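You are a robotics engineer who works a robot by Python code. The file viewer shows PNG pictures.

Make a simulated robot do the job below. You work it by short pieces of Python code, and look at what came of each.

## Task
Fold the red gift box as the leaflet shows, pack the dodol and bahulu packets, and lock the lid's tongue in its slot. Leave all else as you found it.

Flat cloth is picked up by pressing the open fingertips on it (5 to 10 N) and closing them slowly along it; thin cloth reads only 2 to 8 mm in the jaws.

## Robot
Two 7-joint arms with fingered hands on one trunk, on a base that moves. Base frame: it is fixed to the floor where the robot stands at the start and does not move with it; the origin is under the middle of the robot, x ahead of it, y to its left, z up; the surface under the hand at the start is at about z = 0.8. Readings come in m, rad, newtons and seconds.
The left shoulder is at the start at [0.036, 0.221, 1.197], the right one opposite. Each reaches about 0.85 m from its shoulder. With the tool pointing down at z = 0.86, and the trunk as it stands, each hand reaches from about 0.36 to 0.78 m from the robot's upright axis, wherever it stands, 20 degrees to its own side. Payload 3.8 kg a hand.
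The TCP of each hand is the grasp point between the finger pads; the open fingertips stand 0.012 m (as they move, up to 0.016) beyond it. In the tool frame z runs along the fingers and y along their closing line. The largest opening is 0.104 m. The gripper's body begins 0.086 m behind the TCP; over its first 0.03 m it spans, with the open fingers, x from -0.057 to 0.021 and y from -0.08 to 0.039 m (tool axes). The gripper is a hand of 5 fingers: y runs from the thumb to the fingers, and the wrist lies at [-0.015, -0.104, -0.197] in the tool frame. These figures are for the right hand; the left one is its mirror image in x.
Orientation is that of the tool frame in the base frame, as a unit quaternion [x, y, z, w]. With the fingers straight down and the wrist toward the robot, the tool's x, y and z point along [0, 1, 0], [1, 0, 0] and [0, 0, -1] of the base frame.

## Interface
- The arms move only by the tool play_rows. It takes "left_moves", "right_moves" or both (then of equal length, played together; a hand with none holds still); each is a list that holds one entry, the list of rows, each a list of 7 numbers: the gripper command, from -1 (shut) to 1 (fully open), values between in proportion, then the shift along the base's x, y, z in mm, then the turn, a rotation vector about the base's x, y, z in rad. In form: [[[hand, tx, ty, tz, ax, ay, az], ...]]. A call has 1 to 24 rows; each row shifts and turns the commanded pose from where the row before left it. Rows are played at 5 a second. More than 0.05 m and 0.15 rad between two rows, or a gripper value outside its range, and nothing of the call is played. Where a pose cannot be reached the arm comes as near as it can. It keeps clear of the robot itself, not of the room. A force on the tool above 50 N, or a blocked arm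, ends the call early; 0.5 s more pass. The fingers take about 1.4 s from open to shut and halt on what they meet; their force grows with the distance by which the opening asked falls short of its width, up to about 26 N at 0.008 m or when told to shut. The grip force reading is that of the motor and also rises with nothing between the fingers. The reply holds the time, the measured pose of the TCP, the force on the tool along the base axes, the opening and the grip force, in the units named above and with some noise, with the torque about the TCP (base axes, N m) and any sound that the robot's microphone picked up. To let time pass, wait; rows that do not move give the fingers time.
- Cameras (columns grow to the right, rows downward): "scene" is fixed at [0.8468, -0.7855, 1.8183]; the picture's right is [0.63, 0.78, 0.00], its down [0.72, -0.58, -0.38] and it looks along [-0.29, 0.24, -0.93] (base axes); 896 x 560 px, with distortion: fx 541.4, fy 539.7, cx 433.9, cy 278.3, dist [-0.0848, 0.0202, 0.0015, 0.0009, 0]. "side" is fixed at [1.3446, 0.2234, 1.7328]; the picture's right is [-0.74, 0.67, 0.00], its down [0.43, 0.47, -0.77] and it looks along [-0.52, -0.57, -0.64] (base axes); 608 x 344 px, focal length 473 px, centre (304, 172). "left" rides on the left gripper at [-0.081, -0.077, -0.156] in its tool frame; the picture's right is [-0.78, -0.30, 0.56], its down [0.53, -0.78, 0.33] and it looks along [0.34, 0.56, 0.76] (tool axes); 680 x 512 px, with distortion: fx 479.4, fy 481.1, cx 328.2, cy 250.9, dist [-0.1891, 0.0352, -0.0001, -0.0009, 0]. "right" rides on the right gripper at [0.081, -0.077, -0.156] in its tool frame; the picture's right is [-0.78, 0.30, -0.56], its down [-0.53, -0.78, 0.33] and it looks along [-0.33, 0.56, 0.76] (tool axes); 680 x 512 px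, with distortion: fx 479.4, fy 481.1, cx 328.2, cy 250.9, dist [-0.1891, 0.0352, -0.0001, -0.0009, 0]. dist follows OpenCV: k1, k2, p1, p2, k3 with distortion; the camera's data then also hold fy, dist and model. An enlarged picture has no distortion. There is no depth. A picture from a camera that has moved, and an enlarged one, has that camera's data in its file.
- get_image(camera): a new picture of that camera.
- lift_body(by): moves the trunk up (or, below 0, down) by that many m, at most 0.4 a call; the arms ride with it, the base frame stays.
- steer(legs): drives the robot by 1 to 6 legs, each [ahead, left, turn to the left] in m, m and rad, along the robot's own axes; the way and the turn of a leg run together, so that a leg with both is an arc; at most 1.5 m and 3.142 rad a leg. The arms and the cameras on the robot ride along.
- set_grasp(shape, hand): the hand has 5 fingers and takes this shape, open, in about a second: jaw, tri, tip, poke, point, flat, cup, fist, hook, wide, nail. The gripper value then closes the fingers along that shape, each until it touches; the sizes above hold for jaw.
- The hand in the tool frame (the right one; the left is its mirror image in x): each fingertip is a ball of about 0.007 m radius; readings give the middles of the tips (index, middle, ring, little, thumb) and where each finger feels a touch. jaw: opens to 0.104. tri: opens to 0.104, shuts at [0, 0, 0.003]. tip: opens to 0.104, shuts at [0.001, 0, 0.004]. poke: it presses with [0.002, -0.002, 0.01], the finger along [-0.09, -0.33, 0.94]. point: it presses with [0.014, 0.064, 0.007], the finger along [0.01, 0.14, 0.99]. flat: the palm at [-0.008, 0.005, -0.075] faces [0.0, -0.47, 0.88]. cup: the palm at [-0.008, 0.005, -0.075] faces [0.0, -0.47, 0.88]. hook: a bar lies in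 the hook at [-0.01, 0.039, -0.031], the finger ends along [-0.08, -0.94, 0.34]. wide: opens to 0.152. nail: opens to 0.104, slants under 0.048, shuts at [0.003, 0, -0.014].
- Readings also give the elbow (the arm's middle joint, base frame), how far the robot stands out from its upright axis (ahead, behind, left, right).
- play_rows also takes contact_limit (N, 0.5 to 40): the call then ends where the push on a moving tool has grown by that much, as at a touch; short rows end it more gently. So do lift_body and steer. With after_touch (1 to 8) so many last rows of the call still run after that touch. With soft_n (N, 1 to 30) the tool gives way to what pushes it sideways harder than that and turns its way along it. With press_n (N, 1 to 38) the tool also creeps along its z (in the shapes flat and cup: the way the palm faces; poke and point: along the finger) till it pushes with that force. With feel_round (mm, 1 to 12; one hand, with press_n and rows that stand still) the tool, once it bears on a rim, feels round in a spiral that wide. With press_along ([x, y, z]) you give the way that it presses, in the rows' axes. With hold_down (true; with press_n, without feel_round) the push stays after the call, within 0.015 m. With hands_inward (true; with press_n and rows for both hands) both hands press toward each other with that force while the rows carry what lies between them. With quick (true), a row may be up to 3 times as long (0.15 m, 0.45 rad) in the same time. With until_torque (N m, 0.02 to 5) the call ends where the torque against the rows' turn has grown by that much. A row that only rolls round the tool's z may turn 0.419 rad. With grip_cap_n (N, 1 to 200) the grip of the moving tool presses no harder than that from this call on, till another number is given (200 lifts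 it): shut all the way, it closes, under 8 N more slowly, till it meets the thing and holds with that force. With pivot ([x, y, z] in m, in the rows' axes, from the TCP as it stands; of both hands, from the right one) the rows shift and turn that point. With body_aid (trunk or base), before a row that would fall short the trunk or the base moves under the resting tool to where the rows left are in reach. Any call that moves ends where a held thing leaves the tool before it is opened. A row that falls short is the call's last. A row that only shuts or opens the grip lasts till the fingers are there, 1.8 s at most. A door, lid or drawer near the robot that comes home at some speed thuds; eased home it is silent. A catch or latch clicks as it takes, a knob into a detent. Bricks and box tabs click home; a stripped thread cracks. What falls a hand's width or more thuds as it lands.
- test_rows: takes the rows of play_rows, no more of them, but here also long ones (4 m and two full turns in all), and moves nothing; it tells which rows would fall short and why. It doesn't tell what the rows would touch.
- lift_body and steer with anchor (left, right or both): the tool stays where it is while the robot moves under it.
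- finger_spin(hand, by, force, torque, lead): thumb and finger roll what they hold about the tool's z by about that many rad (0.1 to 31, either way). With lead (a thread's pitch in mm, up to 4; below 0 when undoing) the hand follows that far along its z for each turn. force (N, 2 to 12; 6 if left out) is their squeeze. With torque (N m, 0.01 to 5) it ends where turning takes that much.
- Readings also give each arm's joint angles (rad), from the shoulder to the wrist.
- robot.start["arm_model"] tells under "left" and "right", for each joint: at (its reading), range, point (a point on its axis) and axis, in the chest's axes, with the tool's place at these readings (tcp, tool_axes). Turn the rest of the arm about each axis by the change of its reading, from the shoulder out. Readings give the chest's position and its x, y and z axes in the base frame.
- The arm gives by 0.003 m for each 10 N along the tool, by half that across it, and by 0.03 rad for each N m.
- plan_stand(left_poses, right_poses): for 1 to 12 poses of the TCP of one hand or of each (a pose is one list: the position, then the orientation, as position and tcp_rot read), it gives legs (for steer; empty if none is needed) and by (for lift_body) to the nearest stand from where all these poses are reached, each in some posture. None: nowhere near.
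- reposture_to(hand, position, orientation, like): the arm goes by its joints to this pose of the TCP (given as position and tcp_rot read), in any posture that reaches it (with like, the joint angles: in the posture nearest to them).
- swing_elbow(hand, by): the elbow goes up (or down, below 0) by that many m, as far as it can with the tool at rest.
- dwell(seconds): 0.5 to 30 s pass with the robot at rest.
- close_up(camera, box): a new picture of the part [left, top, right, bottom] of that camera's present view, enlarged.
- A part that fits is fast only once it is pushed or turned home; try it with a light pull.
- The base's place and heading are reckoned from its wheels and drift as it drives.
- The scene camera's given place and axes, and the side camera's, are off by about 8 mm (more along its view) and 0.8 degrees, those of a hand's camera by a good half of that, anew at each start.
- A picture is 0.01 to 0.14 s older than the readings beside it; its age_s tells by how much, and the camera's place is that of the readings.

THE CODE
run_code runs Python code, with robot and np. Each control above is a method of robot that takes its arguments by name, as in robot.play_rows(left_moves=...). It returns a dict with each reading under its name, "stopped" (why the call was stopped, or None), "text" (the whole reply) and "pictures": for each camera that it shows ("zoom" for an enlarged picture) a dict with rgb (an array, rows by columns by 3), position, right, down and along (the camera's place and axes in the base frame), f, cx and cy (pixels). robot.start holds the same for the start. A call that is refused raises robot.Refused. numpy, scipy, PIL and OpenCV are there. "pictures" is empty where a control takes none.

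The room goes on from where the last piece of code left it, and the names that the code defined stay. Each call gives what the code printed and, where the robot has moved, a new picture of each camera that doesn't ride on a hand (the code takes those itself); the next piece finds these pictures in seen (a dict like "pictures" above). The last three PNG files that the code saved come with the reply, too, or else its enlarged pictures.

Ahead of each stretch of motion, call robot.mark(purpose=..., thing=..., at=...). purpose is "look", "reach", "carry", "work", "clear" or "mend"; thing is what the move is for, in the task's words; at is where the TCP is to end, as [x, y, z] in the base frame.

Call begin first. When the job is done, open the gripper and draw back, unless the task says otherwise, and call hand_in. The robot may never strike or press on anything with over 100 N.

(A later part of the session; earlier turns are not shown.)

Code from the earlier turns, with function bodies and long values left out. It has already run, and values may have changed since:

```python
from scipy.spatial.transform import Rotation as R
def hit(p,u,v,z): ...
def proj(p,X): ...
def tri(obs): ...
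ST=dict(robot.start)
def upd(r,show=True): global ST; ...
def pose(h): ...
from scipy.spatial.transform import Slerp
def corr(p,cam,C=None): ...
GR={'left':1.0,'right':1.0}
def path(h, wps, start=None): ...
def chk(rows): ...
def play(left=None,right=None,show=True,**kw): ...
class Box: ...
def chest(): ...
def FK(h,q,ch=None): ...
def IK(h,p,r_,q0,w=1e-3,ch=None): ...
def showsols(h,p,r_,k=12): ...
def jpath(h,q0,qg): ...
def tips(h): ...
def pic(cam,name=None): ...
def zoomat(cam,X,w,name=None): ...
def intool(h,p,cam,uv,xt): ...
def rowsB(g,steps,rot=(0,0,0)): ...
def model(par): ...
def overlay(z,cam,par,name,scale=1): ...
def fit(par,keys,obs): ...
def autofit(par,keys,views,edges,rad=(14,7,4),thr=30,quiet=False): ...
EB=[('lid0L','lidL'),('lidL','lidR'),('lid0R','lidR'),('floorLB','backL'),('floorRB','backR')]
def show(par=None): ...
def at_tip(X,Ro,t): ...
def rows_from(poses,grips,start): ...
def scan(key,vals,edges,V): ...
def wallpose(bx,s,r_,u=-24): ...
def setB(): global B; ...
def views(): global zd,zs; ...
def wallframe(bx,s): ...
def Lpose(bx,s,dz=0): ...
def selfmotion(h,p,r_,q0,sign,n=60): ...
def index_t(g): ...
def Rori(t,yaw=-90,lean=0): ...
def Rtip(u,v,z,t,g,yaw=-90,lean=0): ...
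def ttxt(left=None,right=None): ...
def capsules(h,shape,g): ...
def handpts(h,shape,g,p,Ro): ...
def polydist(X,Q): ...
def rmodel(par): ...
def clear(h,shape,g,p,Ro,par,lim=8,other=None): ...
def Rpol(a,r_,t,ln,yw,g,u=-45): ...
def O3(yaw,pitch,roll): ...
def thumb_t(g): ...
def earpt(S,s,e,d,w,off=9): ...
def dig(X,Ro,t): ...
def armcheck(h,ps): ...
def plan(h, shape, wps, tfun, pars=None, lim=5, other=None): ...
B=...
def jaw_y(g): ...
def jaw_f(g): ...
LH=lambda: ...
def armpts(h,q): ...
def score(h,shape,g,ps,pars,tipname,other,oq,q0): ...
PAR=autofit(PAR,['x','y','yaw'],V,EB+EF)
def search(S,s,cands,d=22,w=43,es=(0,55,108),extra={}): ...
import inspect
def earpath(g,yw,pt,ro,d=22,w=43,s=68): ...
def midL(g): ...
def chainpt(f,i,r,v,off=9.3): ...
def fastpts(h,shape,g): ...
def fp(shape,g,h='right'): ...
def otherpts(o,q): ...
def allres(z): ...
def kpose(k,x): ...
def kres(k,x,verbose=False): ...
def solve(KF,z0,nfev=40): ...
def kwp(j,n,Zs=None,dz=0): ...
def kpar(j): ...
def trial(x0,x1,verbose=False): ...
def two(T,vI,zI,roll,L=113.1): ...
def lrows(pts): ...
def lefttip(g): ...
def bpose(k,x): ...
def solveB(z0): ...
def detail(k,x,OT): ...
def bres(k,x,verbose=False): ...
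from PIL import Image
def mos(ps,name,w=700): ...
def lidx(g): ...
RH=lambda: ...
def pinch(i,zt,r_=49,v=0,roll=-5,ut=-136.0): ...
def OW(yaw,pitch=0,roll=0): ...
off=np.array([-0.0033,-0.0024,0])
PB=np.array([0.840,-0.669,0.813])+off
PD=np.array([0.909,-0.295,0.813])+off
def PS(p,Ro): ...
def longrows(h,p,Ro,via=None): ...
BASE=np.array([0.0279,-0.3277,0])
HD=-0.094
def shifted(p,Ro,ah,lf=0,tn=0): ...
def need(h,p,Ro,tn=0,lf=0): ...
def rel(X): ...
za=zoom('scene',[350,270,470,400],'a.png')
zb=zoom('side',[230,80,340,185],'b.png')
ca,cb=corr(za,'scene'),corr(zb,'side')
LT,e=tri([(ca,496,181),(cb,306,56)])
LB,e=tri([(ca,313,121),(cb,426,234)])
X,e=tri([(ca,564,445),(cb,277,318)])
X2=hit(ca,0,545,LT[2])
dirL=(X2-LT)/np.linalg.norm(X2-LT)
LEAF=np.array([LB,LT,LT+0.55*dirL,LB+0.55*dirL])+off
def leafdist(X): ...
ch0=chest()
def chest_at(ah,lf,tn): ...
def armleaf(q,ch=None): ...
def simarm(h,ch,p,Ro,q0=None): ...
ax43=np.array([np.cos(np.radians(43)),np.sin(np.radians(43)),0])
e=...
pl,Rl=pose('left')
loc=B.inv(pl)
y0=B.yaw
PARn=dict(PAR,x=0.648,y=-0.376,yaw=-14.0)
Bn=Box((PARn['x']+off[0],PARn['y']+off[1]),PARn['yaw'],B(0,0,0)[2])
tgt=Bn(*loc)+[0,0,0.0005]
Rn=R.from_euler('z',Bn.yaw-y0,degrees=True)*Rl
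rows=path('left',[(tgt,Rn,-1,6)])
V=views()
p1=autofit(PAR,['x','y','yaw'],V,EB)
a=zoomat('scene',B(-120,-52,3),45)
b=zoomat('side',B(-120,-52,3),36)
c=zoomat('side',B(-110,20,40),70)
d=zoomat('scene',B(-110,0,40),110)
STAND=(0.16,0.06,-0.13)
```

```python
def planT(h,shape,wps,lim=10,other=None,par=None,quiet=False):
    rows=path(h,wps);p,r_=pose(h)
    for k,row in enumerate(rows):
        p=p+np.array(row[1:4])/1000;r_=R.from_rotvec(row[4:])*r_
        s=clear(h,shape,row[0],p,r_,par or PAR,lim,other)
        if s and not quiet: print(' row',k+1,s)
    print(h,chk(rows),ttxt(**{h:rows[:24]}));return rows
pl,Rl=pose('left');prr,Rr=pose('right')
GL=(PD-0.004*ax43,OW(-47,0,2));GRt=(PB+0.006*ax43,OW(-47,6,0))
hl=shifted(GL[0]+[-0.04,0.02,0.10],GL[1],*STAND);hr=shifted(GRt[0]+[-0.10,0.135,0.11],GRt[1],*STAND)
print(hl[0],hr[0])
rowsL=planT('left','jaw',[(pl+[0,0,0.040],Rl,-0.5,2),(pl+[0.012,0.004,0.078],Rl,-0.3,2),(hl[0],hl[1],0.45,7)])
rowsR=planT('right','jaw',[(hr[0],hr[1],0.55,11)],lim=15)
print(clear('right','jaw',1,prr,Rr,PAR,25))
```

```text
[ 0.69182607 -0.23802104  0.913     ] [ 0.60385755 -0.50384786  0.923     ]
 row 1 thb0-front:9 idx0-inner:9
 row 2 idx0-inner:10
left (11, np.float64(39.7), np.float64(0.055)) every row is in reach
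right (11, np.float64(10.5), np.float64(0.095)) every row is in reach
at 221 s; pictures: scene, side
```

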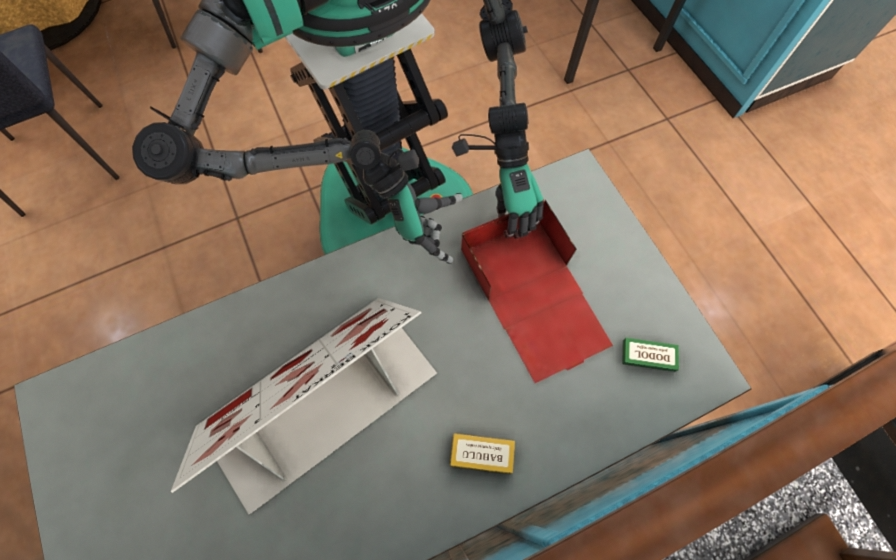

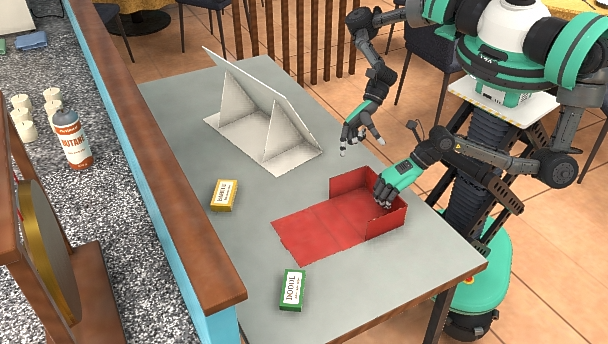

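```python
def bothdist(rowsL,rowsR,sl='jaw',sr='jaw'):
    (a,ra),(b,rb)=pose('left'),pose('right');o=[]
    for u,w in zip(rowsL,rowsR):
        a=a+np.array(u[1:4])/1000;ra=R.from_rotvec(u[4:])*ra;b=b+np.array(w[1:4])/1000;rb=R.from_rotvec(w[4:])*rb
        X,r1,_=handpts('left',sl,u[0],a,ra);Y,r2,_=handpts('right',sr,w[0],b,rb)
        o.append(int((np.linalg.norm(X[:,None]-Y[None],axis=2)*1000-r1[:,None]-r2[None]).min()))
    return o
robot.mark(purpose='reach',thing='dodol and bahulu packets',at=list(hl[0]))
r=upd(robot.set_grasp(shape='jaw',hand='right'),False);GR['right']=1
rowsR=planT('right','jaw',[(prr+[0.003,-0.003,0],Rr,1,2),(hr[0],hr[1],0.55,9)],lim=15)
dd=bothdist(rowsL,rowsR);print(dd)
if min(dd)>20:
    r=play(left=rowsL,right=rowsR)
    ch=chest_at(*STAND);print('after drive',armleaf(ST['right_joint angles'],ch),[armleaf(ST['right_joint angles'],chest_at(*(np.array(STAND)*t)))[0] for t in (0,.25,.5,.75)])
```

```text
right (11, np.float64(20.1), np.float64(0.116)) every row is in reach
[55, 69, 82, 74, 69, 64, 61, 58, 58, 63, 73]
t 225.4 stopped None
  left [0.6922, -0.2381, 0.9148] F [0.5, 0.1, 0.0] T [0.01, -0.02, 0.04] gap 0.0754 gf 0.2 q [0.927, 0.286, -0.429, 1.216, 0.7, -1.288, -0.311] elb [0.3171, -0.0612, 1.0259]
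  right [0.6063, -0.5047, 0.9212] F [-0.4, 0.7, -0.6] T [0.0, -0.01, 0.0] gap 0.0824 gf 0.0 q [1.342, 0.515, -1.415, 1.588, 0.546, -1.62, 1.634] elb [0.2877, -0.6899, 1.1183]
  > left joints allow a turn about the tool's z of: [0.698, -1.92]
  > right joints allow a turn about the tool's z of: [1.571, -2.793]
after drive (100, array([ 0.404, -0.675,  1.116]), array([ 0.647, -0.453,  1.108])) [191, 168, 144, 121]
at 225 s; pictures: scene, side
```

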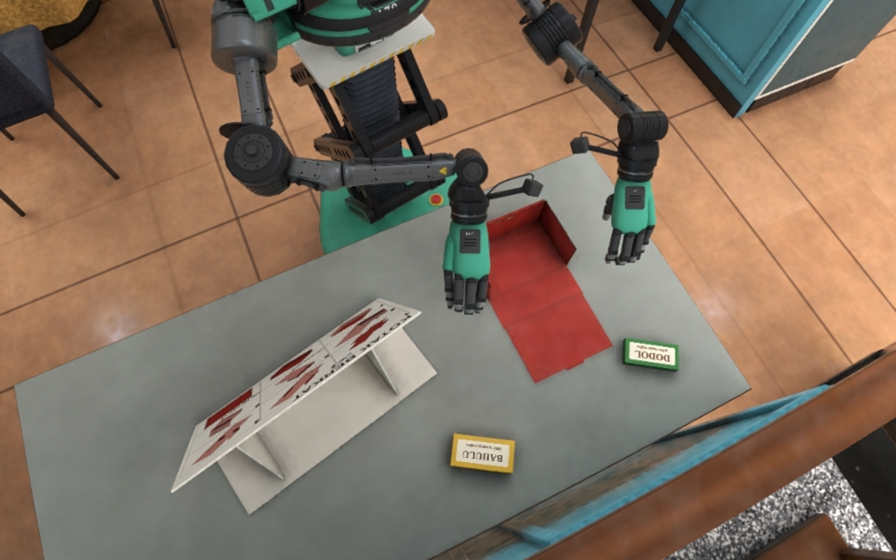

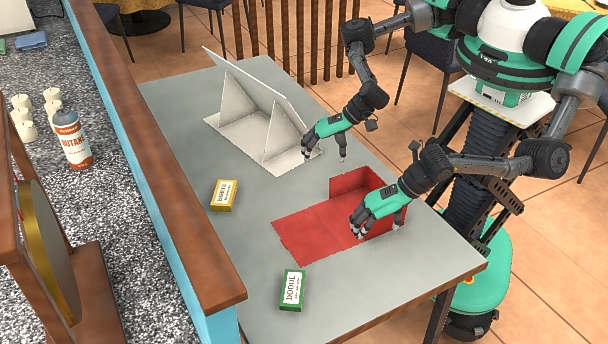

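```python
from PIL import ImageDraw
def tipviews(name,offv=None):
    offv=off if offv is None else offv;ims=[];Zs=[]
    for h in('left','right'):
        for cam,w in(('scene',100),('side',70)):
            T=np.array(tips(h))-offv;z=zoomat(cam,T.mean(0),w);Zs.append((z,cam,h));im=Image.fromarray(np.asarray(z['rgb']).astype('uint8'));d=ImageDraw.Draw(im)
            c=corr(z,cam)
            for t,(u,v) in zip(T,proj(c,T)):
                rr=0.007*z['f']/np.linalg.norm(t-np.array(c['position']));d.ellipse([u-rr,v-rr,u+rr,v+rr],outline=(255,255,0))
            ims.append({'rgb':np.array(im)})
    mos(ims,name);return Zs
Z0=tipviews('a.png');pre={h:pose(h) for h in('left','right')}
print(clear('right','jaw',0.55,GRt[0]+[-0.10,0.135,0.11],GRt[1],PAR,40),[clear('right','jaw',0.55,pre['right'][0]+t*(GRt[0]+[-0.10,0.135,0.11]-pre['right'][0]),GRt[1],PAR,40) for t in(0,.25,.5)])
robot.mark(purpose='reach',thing='dodol and bahulu packets',at=list(GL[0]+[-0.04,0.02,0.10]))
r=upd(robot.steer(legs=[[0.156,0.070,-0.13]]))
print([l for l in r['text'].split('\n') if l.startswith(('robot x','chest'))])
Z1=tipviews('b.png')
```

```text
['thb0-sideR:30', 'thb0-sideR:30', 'thb0-sideR:37']
t 228.0 stopped None
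  left [0.8611, -0.2783, 0.9148] F [0.2, 0.9, 0.8] T [-0.03, -0.03, -0.01] gap 0.0755 gf 0.0 q [0.925, 0.286, -0.429, 1.22, 0.698, -1.288, -0.307] elb [0.5126, -0.0516, 1.027]
  right [0.7409, -0.5308, 0.9238] F [-0.2, -0.6, 0.9] T [-0.02, 0.0, -0.01] gap 0.0824 gf 0.1 q [1.34, 0.518, -1.419, 1.595, 0.539, -1.623, 1.641] elb [0.4023, -0.6709, 1.1165]
['robot x, y, heading: [0.1923, -0.2775, -0.226]', 'chest position: [0.1889, -0.2765, 1.1999]', 'chest axes: [[0.9717, -0.2185, -0.0902], [0.2194, 0.9756, 0.0001], [0.088, -0.0199, 0.9959]]']
at 228 s; pictures: scene, side, a.png, b.png
```

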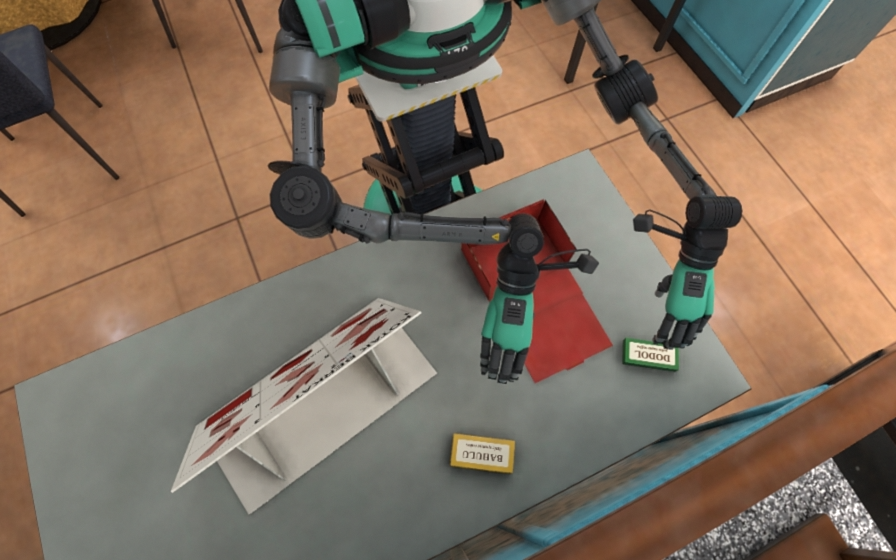

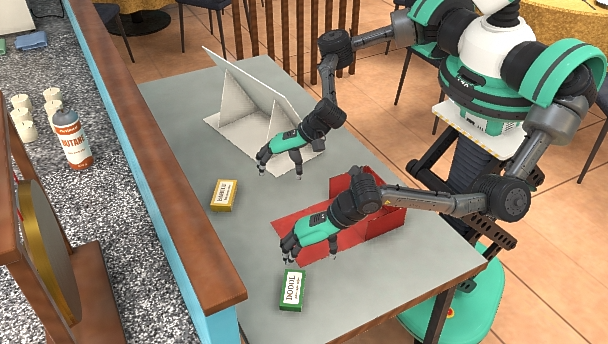

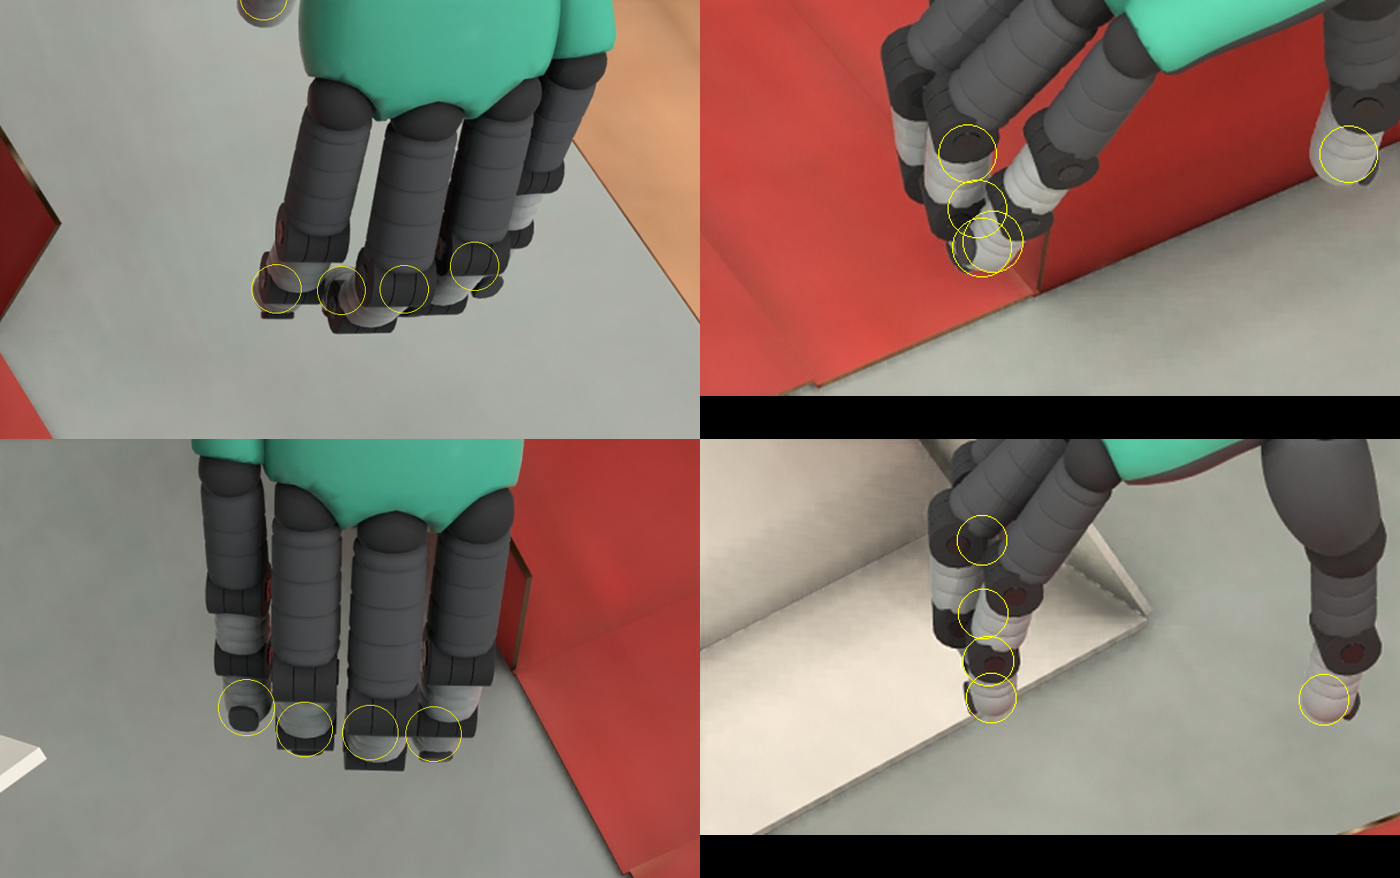

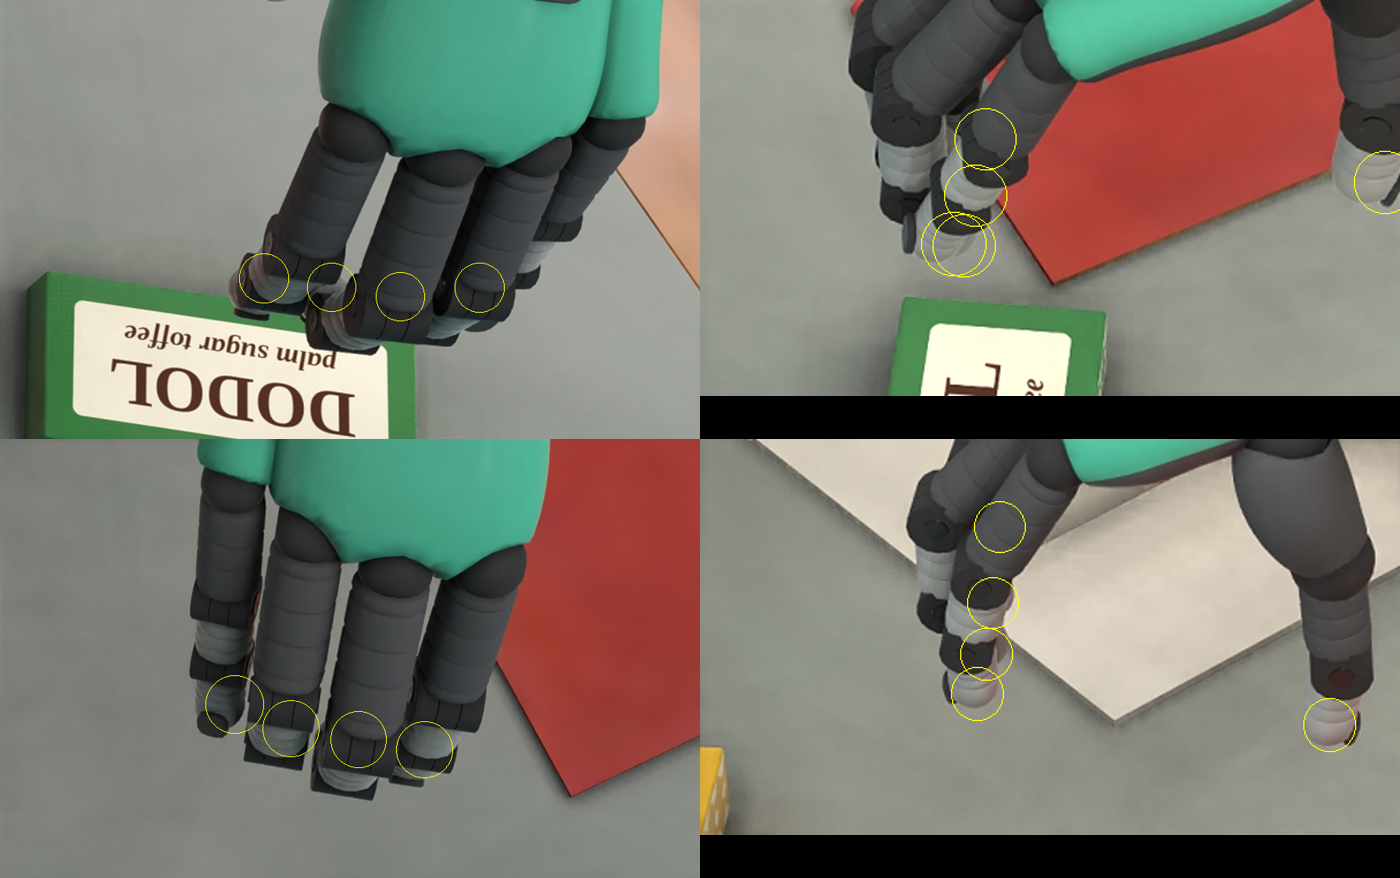

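```python
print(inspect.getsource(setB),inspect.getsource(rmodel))
BASE=np.array([0.1923,-0.2775,0]);HD=-0.226;ch0=chest()
LEAF=LEAF-off+np.array([-0.002,0.0003,0])
PD=np.array([0.9057,-0.2934,0.8135]);PB=np.array([0.838,-0.668,0.8155])
def simrows(h,rows,q0=None,start=None):
    q=np.array(ST[h+'_joint angles'] if q0 is None else q0);p,r_=start or pose(h);o=[]
    for row in rows:
        p=p+np.array(row[1:4])/1000;r_=R.from_rotvec(row[4:])*r_;q,e=IK(h,p,r_,q);o.append(armleaf(q)[0])
    return o,q.round(2),armleaf(q)[1]
for pt,ro,sh in ((6,0,0.006),(7,-4,0.012),(7,-7,0.012)):
    G=(PB+sh*ax43,OW(-47,pt,ro));rows=path('right',[(G[0]+[-0.012,0.018,0.05],G[1],0.55,5),(G[0],G[1],0.55,4)])
    print(pt,ro,simrows('right',rows),ttxt(right=rows)[:80])
```

```text
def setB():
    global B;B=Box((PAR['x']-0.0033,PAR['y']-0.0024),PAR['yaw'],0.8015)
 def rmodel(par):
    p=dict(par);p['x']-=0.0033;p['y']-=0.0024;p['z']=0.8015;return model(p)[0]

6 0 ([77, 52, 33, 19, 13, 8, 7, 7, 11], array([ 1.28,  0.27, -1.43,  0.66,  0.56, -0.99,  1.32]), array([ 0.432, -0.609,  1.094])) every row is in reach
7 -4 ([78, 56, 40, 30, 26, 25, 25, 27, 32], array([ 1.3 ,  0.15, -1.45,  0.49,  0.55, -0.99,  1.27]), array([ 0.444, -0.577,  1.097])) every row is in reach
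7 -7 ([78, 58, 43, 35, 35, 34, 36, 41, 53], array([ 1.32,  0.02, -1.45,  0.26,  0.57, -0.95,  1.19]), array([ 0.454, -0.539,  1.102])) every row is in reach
at 228 s; pictures: scene, side
```

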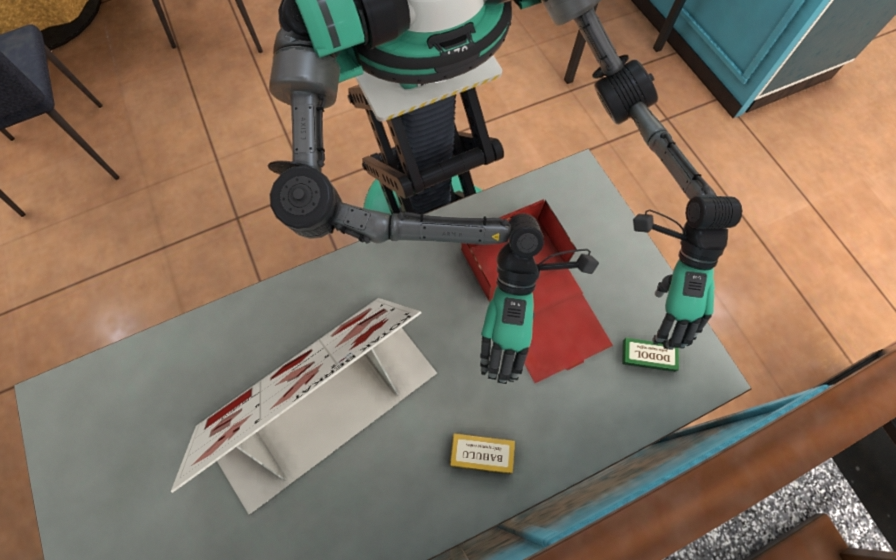

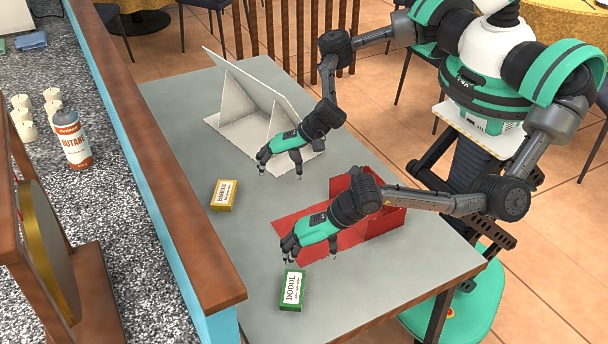

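```python
off=np.array([-0.0029,0.0001,0])
def setB():
    global B;B=Box((PAR['x']+off[0],PAR['y']+off[1]),PAR['yaw'],0.8015)
def rmodel(par):
    p=dict(par);p['x']+=off[0];p['y']+=off[1];p['z']=0.8015;return model(p)[0]
setB()
GL=(np.r_[PD[:2],0.8145]-0.004*ax43,OW(-47,0,1));GRt=(np.r_[PB[:2],0.8178]+0.013*ax43,OW(-47,5,-5))
rowsL=planT('left','jaw',[(GL[0]+[-0.003,0.002,0.04],GL[1],0.42,5),(GL[0],GL[1],0.42,4)],lim=6,quiet=True)
rowsR=planT('right','jaw',[(GRt[0]+[-0.008,0.012,0.05],GRt[1],0.5,5),(GRt[0],GRt[1],0.5,4)],lim=6,quiet=True)
print(simrows('right',rowsR))
if 'every row' in ttxt(left=rowsL) and 'every row' in ttxt(right=rowsR):
    robot.mark(purpose='reach',thing='dodol and bahulu packets',at=list(GL[0]))
    r=play(left=rowsL,right=rowsR)
    print(armleaf(ST['right_joint angles']),np.round(tips('left'),4)[:,2],np.round(tips('right'),4)[:,2])
    mos([pic('left'),pic('right'),zoomat('side',PD,90),zoomat('side',PB+[-0.06,0,0.1],170)],'c.png')
```

```text
left (9, np.float64(17.7), np.float64(0.003)) every row is in reach
right (9, np.float64(45.2), np.float64(0.019)) every row is in reach
([76, 53, 36, 28, 27, 27, 29, 33, 42], array([ 1.32,  0.07, -1.43,  0.33,  0.61, -0.96,  1.17]), array([ 0.452, -0.553,  1.103]))
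t 230.2 stopped None
  left [0.9021, -0.2951, 0.8145] F [0.0, 0.5, 0.5] T [-0.04, 0.0, -0.02] gap 0.0743 gf 0.1 q [1.068, 0.112, -0.436, 0.599, 0.735, -0.944, -0.574] elb [0.5311, -0.1065, 1.0561]
  right [0.8471, -0.658, 0.8159] F [0.2, 0.1, -0.3] T [-0.01, 0.04, 0.03] gap 0.0777 gf 0.1 q [1.311, 0.07, -1.375, 0.33, 0.555, -0.965, 1.171] elb [0.4499, -0.5512, 1.1031]
  > left joints allow a turn about the tool's z of: [0.0, -1.396]
  > right joints allow a turn about the tool's z of: [0.0, -0.873]
(43, array([ 0.452, -0.553,  1.101]), array([ 0.766, -0.568,  1.004])) [0.8097 0.8111 0.8137 0.8301 0.8113] [0.8161 0.8161 0.8227 0.8371 0.8092]
at 230 s; pictures: scene, side, c.png
```

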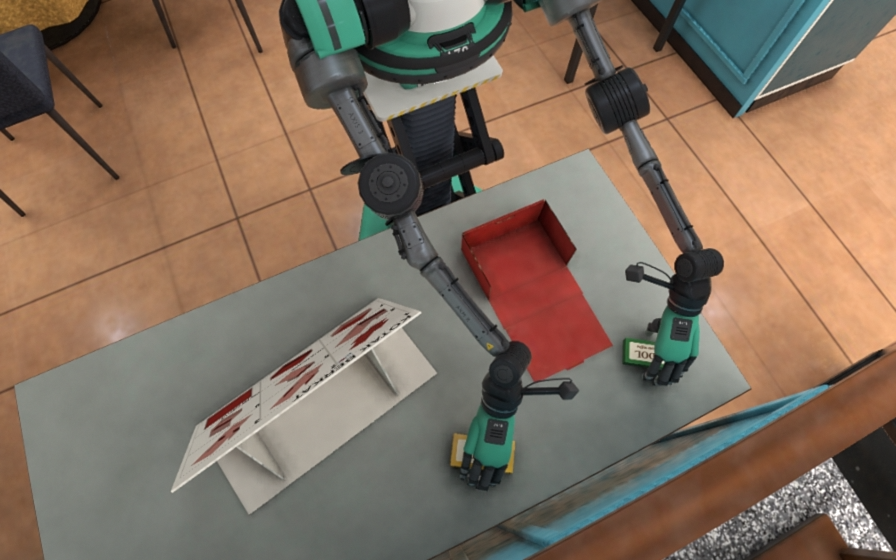

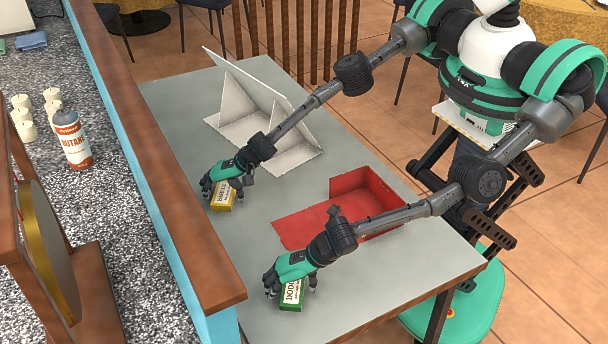

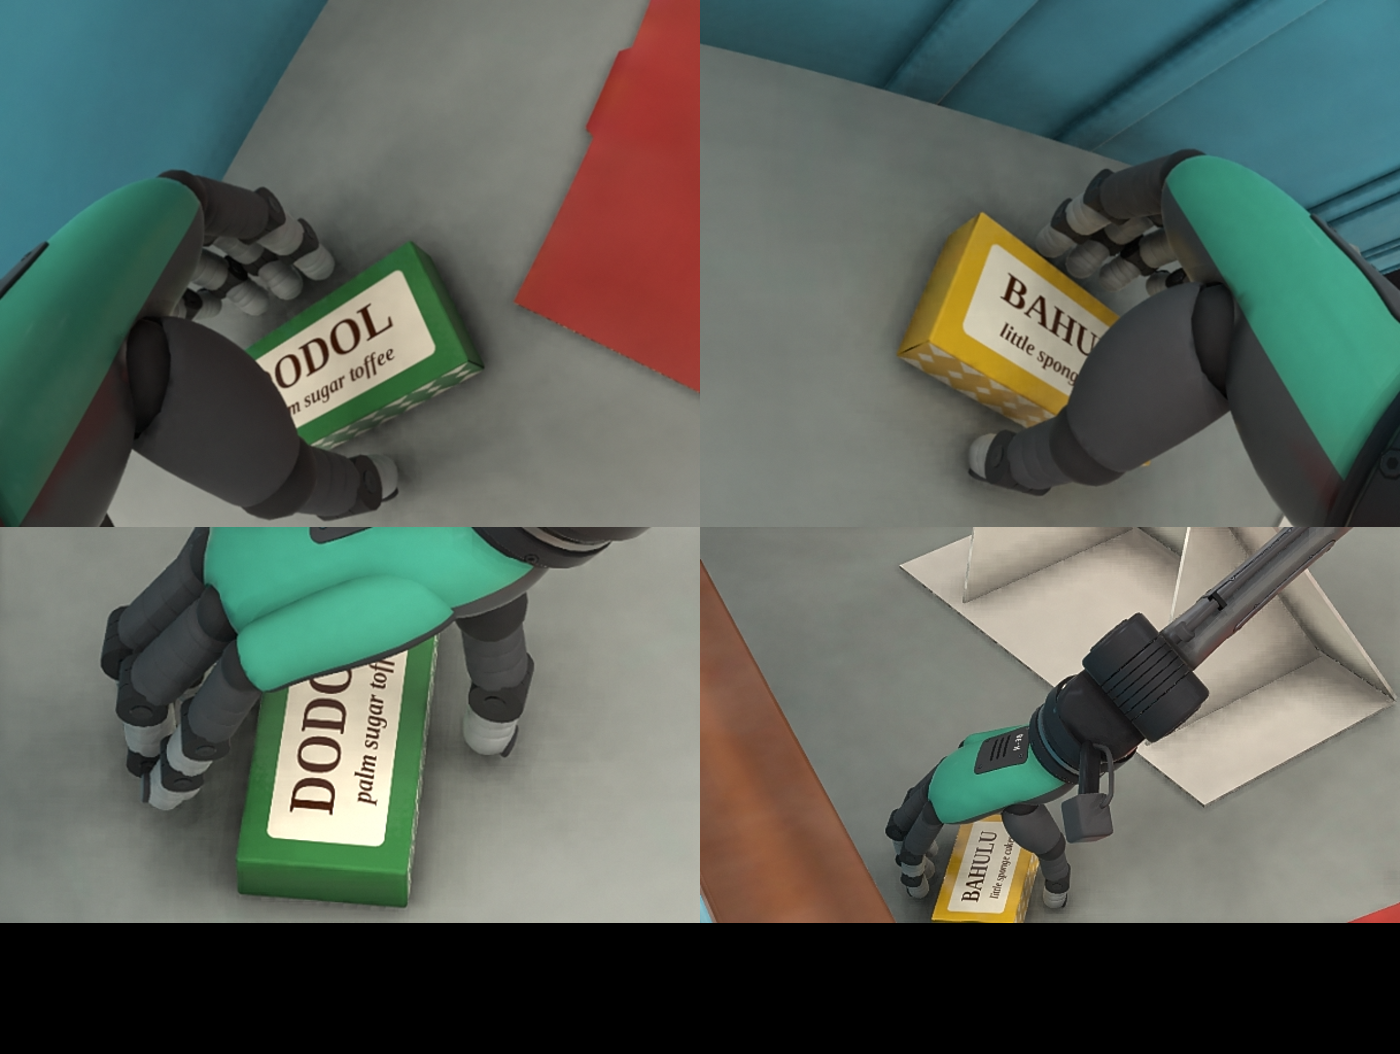

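```python
robot.mark(purpose='reach',thing='dodol and bahulu packets',at=list(GL[0]))
r=play(left=[[0.15,0,0,0,0,0,0],[-0.35,0,0,0,0,0,0]],right=[[0.25,0,0,0,0,0,0],[-0.25,0,0,0,0,0,0]],grip_cap_n=9)
print(ST['left_fingertips'],ST['right_fingertips'])
mos([pic('left'),pic('right')],'c.png')
```

```text
t 232.3 stopped None
  left [0.9022, -0.2949, 0.8145] F [0.9, 0.7, 0.4] T [-0.04, -0.03, -0.05] gap 0.0433 gf 9.2 q [1.068, 0.112, -0.436, 0.6, 0.733, -0.944, -0.572] elb [0.5311, -0.1065, 1.0561]
  right [0.8472, -0.6585, 0.816] F [-0.1, 0.0, 0.8] T [-0.01, -0.02, -0.04] gap 0.0509 gf 9.1 q [1.311, 0.07, -1.377, 0.332, 0.553, -0.965, 1.173] elb [0.4499, -0.5512, 1.1031]
  > left_mean force: [0.01, -0.02, 0.03]
  > left_touch: [[-0.0059, 0.0235, 0.0042], [0.0113, 0.0242, 0.0035], [0.0272, 0.0244, 0.0005], -, [0.0, -0.0261, 0.0027]]
  > right_mean force: [-0.22, 0.01, 0.17]
  > right_touch: [[0.0049, 0.0282, 0.0032], [-0.011, 0.0275, 0.0028], [-0.0273, 0.0284, -0.0006], -, [0.0006, -0.028, 0.0028]]
  > left joints allow a turn about the tool's z of: [0.0, -1.396]
  > right joints allow a turn about the tool's z of: [0.0, -0.873]
[[-0.0059, 0.0292, 0.0041], [0.0115, 0.0281, 0.0038], [0.027, 0.0293, 0.0004], [0.0427, 0.0254, -0.0122], [0.0005, -0.0307, 0.0034]] [[0.0065, 0.0325, 0.0039], [-0.0114, 0.0327, 0.004], [-0.028, 0.0333, 0.0004], [-0.0426, 0.0303, -0.0113], [-0.0013, -0.034, 0.0031]]
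at 232 s; pictures: scene, side, c.png
```

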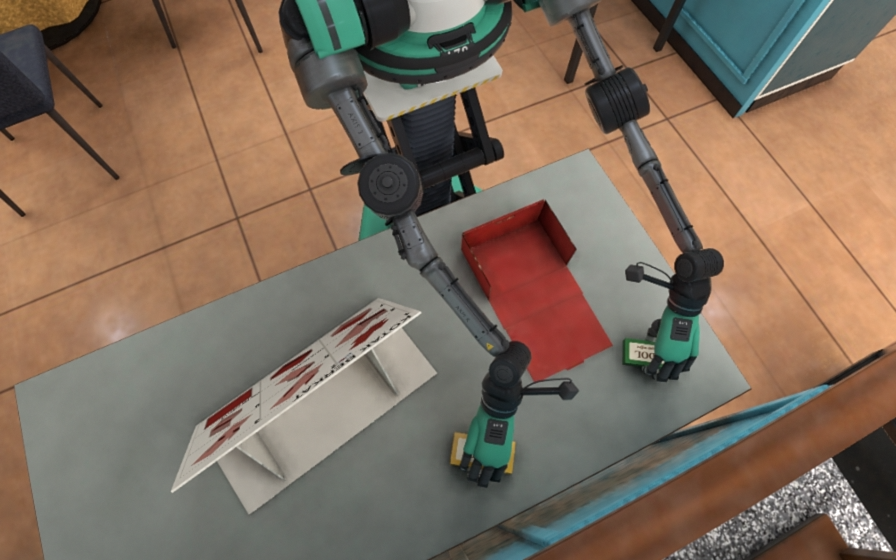

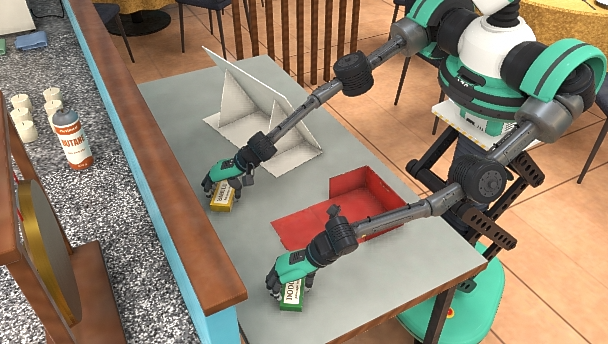

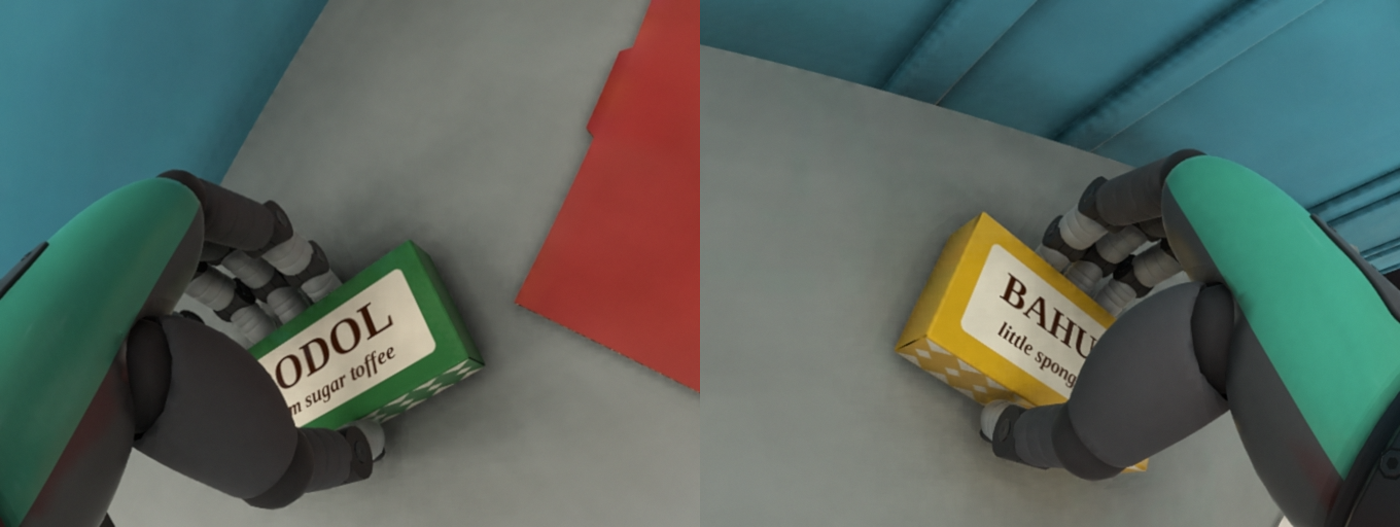

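```python
pl,Rl=pose('left');prr,Rr=pose('right')
OL=O3(0,0,1);OR_=O3(0,5,-5)
Sl=Slerp([0,1],R.concatenate([Rl,OL]))
wl=[(pl+[-0.008,0,0.03],Rl,None,2),(B(110,35,62),Sl(0.65),None,5),(B(-10,-2,42),OL,None,4),(B(-52,-4,17.5),OL,None,4)]
wr=[(prr+[-0.008,0.014,0.04],Rr,None,3),(prr+[-0.05,0.085,0.08],OW(-38,5,-5),None,5),(B(125,-125,92),OR_,None,7)]
rowsL=planT('left','jaw',wl,lim=9);rowsR=planT('right','jaw',wr,lim=8)
sr=simrows('right',rowsR);dd=bothdist(rowsL,rowsR);print(sr,dd)
```

```text
row 15 idx0-table:8 mid0-table:8 thb0-table:9
left (15, np.float64(38.6), np.float64(0.075)) every row is in reach
right (15, np.float64(21.7), np.float64(0.059)) every row is in reach
([33, 30, 30, 30, 35, 44, 53, 59, 63, 67, 70, 74, 78, 81, 83], array([ 1.28,  0.68, -1.43,  1.7 ,  0.56, -1.24,  1.15]), array([ 0.368, -0.708,  1.109])) [179, 174, 163, 137, 110, 86, 71, 73, 84, 96, 103, 108, 110, 111, 106]
at 232 s; pictures: scene, side
```

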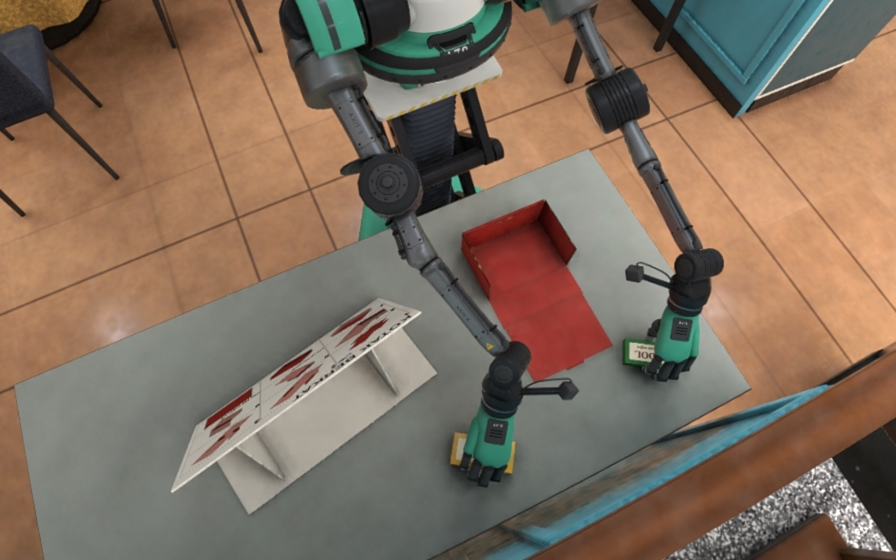

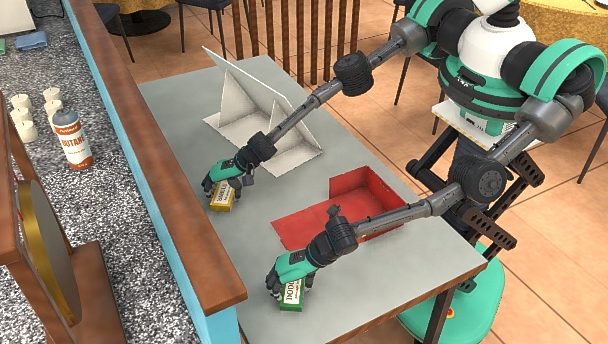

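```python
wl=[(pl+[-0.008,0,0.03],Rl,None,2),(B(110,35,62),Sl(0.65),None,5),(B(-40,-4,38),OL,None,5),(B(-52,-4,15),OL,None,3)]
rowsL=planT('left','jaw',wl,lim=5)
robot.mark(purpose='carry',thing='dodol packet',at=list(wl[-1][0]))
r=play(left=rowsL,right=rowsR)
print(B.inv(pose('left')[0]).round(1))
V=views();show();mos([pic('left'),pic('right')],'c.png')
```

```text
left (15, np.float64(38.9), np.float64(0.075)) every row is in reach
t 235.8 stopped None
  left [0.5934, -0.368, 0.8163] F [0.3, -0.3, 2.2] T [0.01, -0.06, 0.01] gap 0.0435 gf 9.1 q [0.337, 0.255, -0.878, 1.997, -0.15, -1.552, 0.871] elb [0.3736, -0.0392, 0.9239]
  right [0.7335, -0.5274, 0.8929] F [-0.5, -0.3, -1.3] T [-0.02, -0.02, 0.01] gap 0.05 gf 9.7 q [1.318, 0.682, -1.473, 1.709, 0.581, -1.234, 1.18] elb [0.3703, -0.7103, 1.1169]
  > left_touch: [[-0.0063, 0.0239, 0.0043], [0.0115, 0.024, 0.0036], [0.0282, 0.0239, -0.0001], -, [-0.0006, -0.0267, 0.0035]]
  > right_touch: [[0.0057, 0.0266, 0.0043], [-0.0106, 0.0281, 0.0029], [-0.0283, 0.0279, 0.0004], -, [0.0, -0.0288, 0.0032]]
  > left joints allow a turn about the tool's z of: [3.491, -1.047]
  > right joints allow a turn about the tool's z of: [2.094, -2.269]
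[-51.   -5.1  14.8]
at 236 s; pictures: scene, side, a.png, b.png, c.png
```

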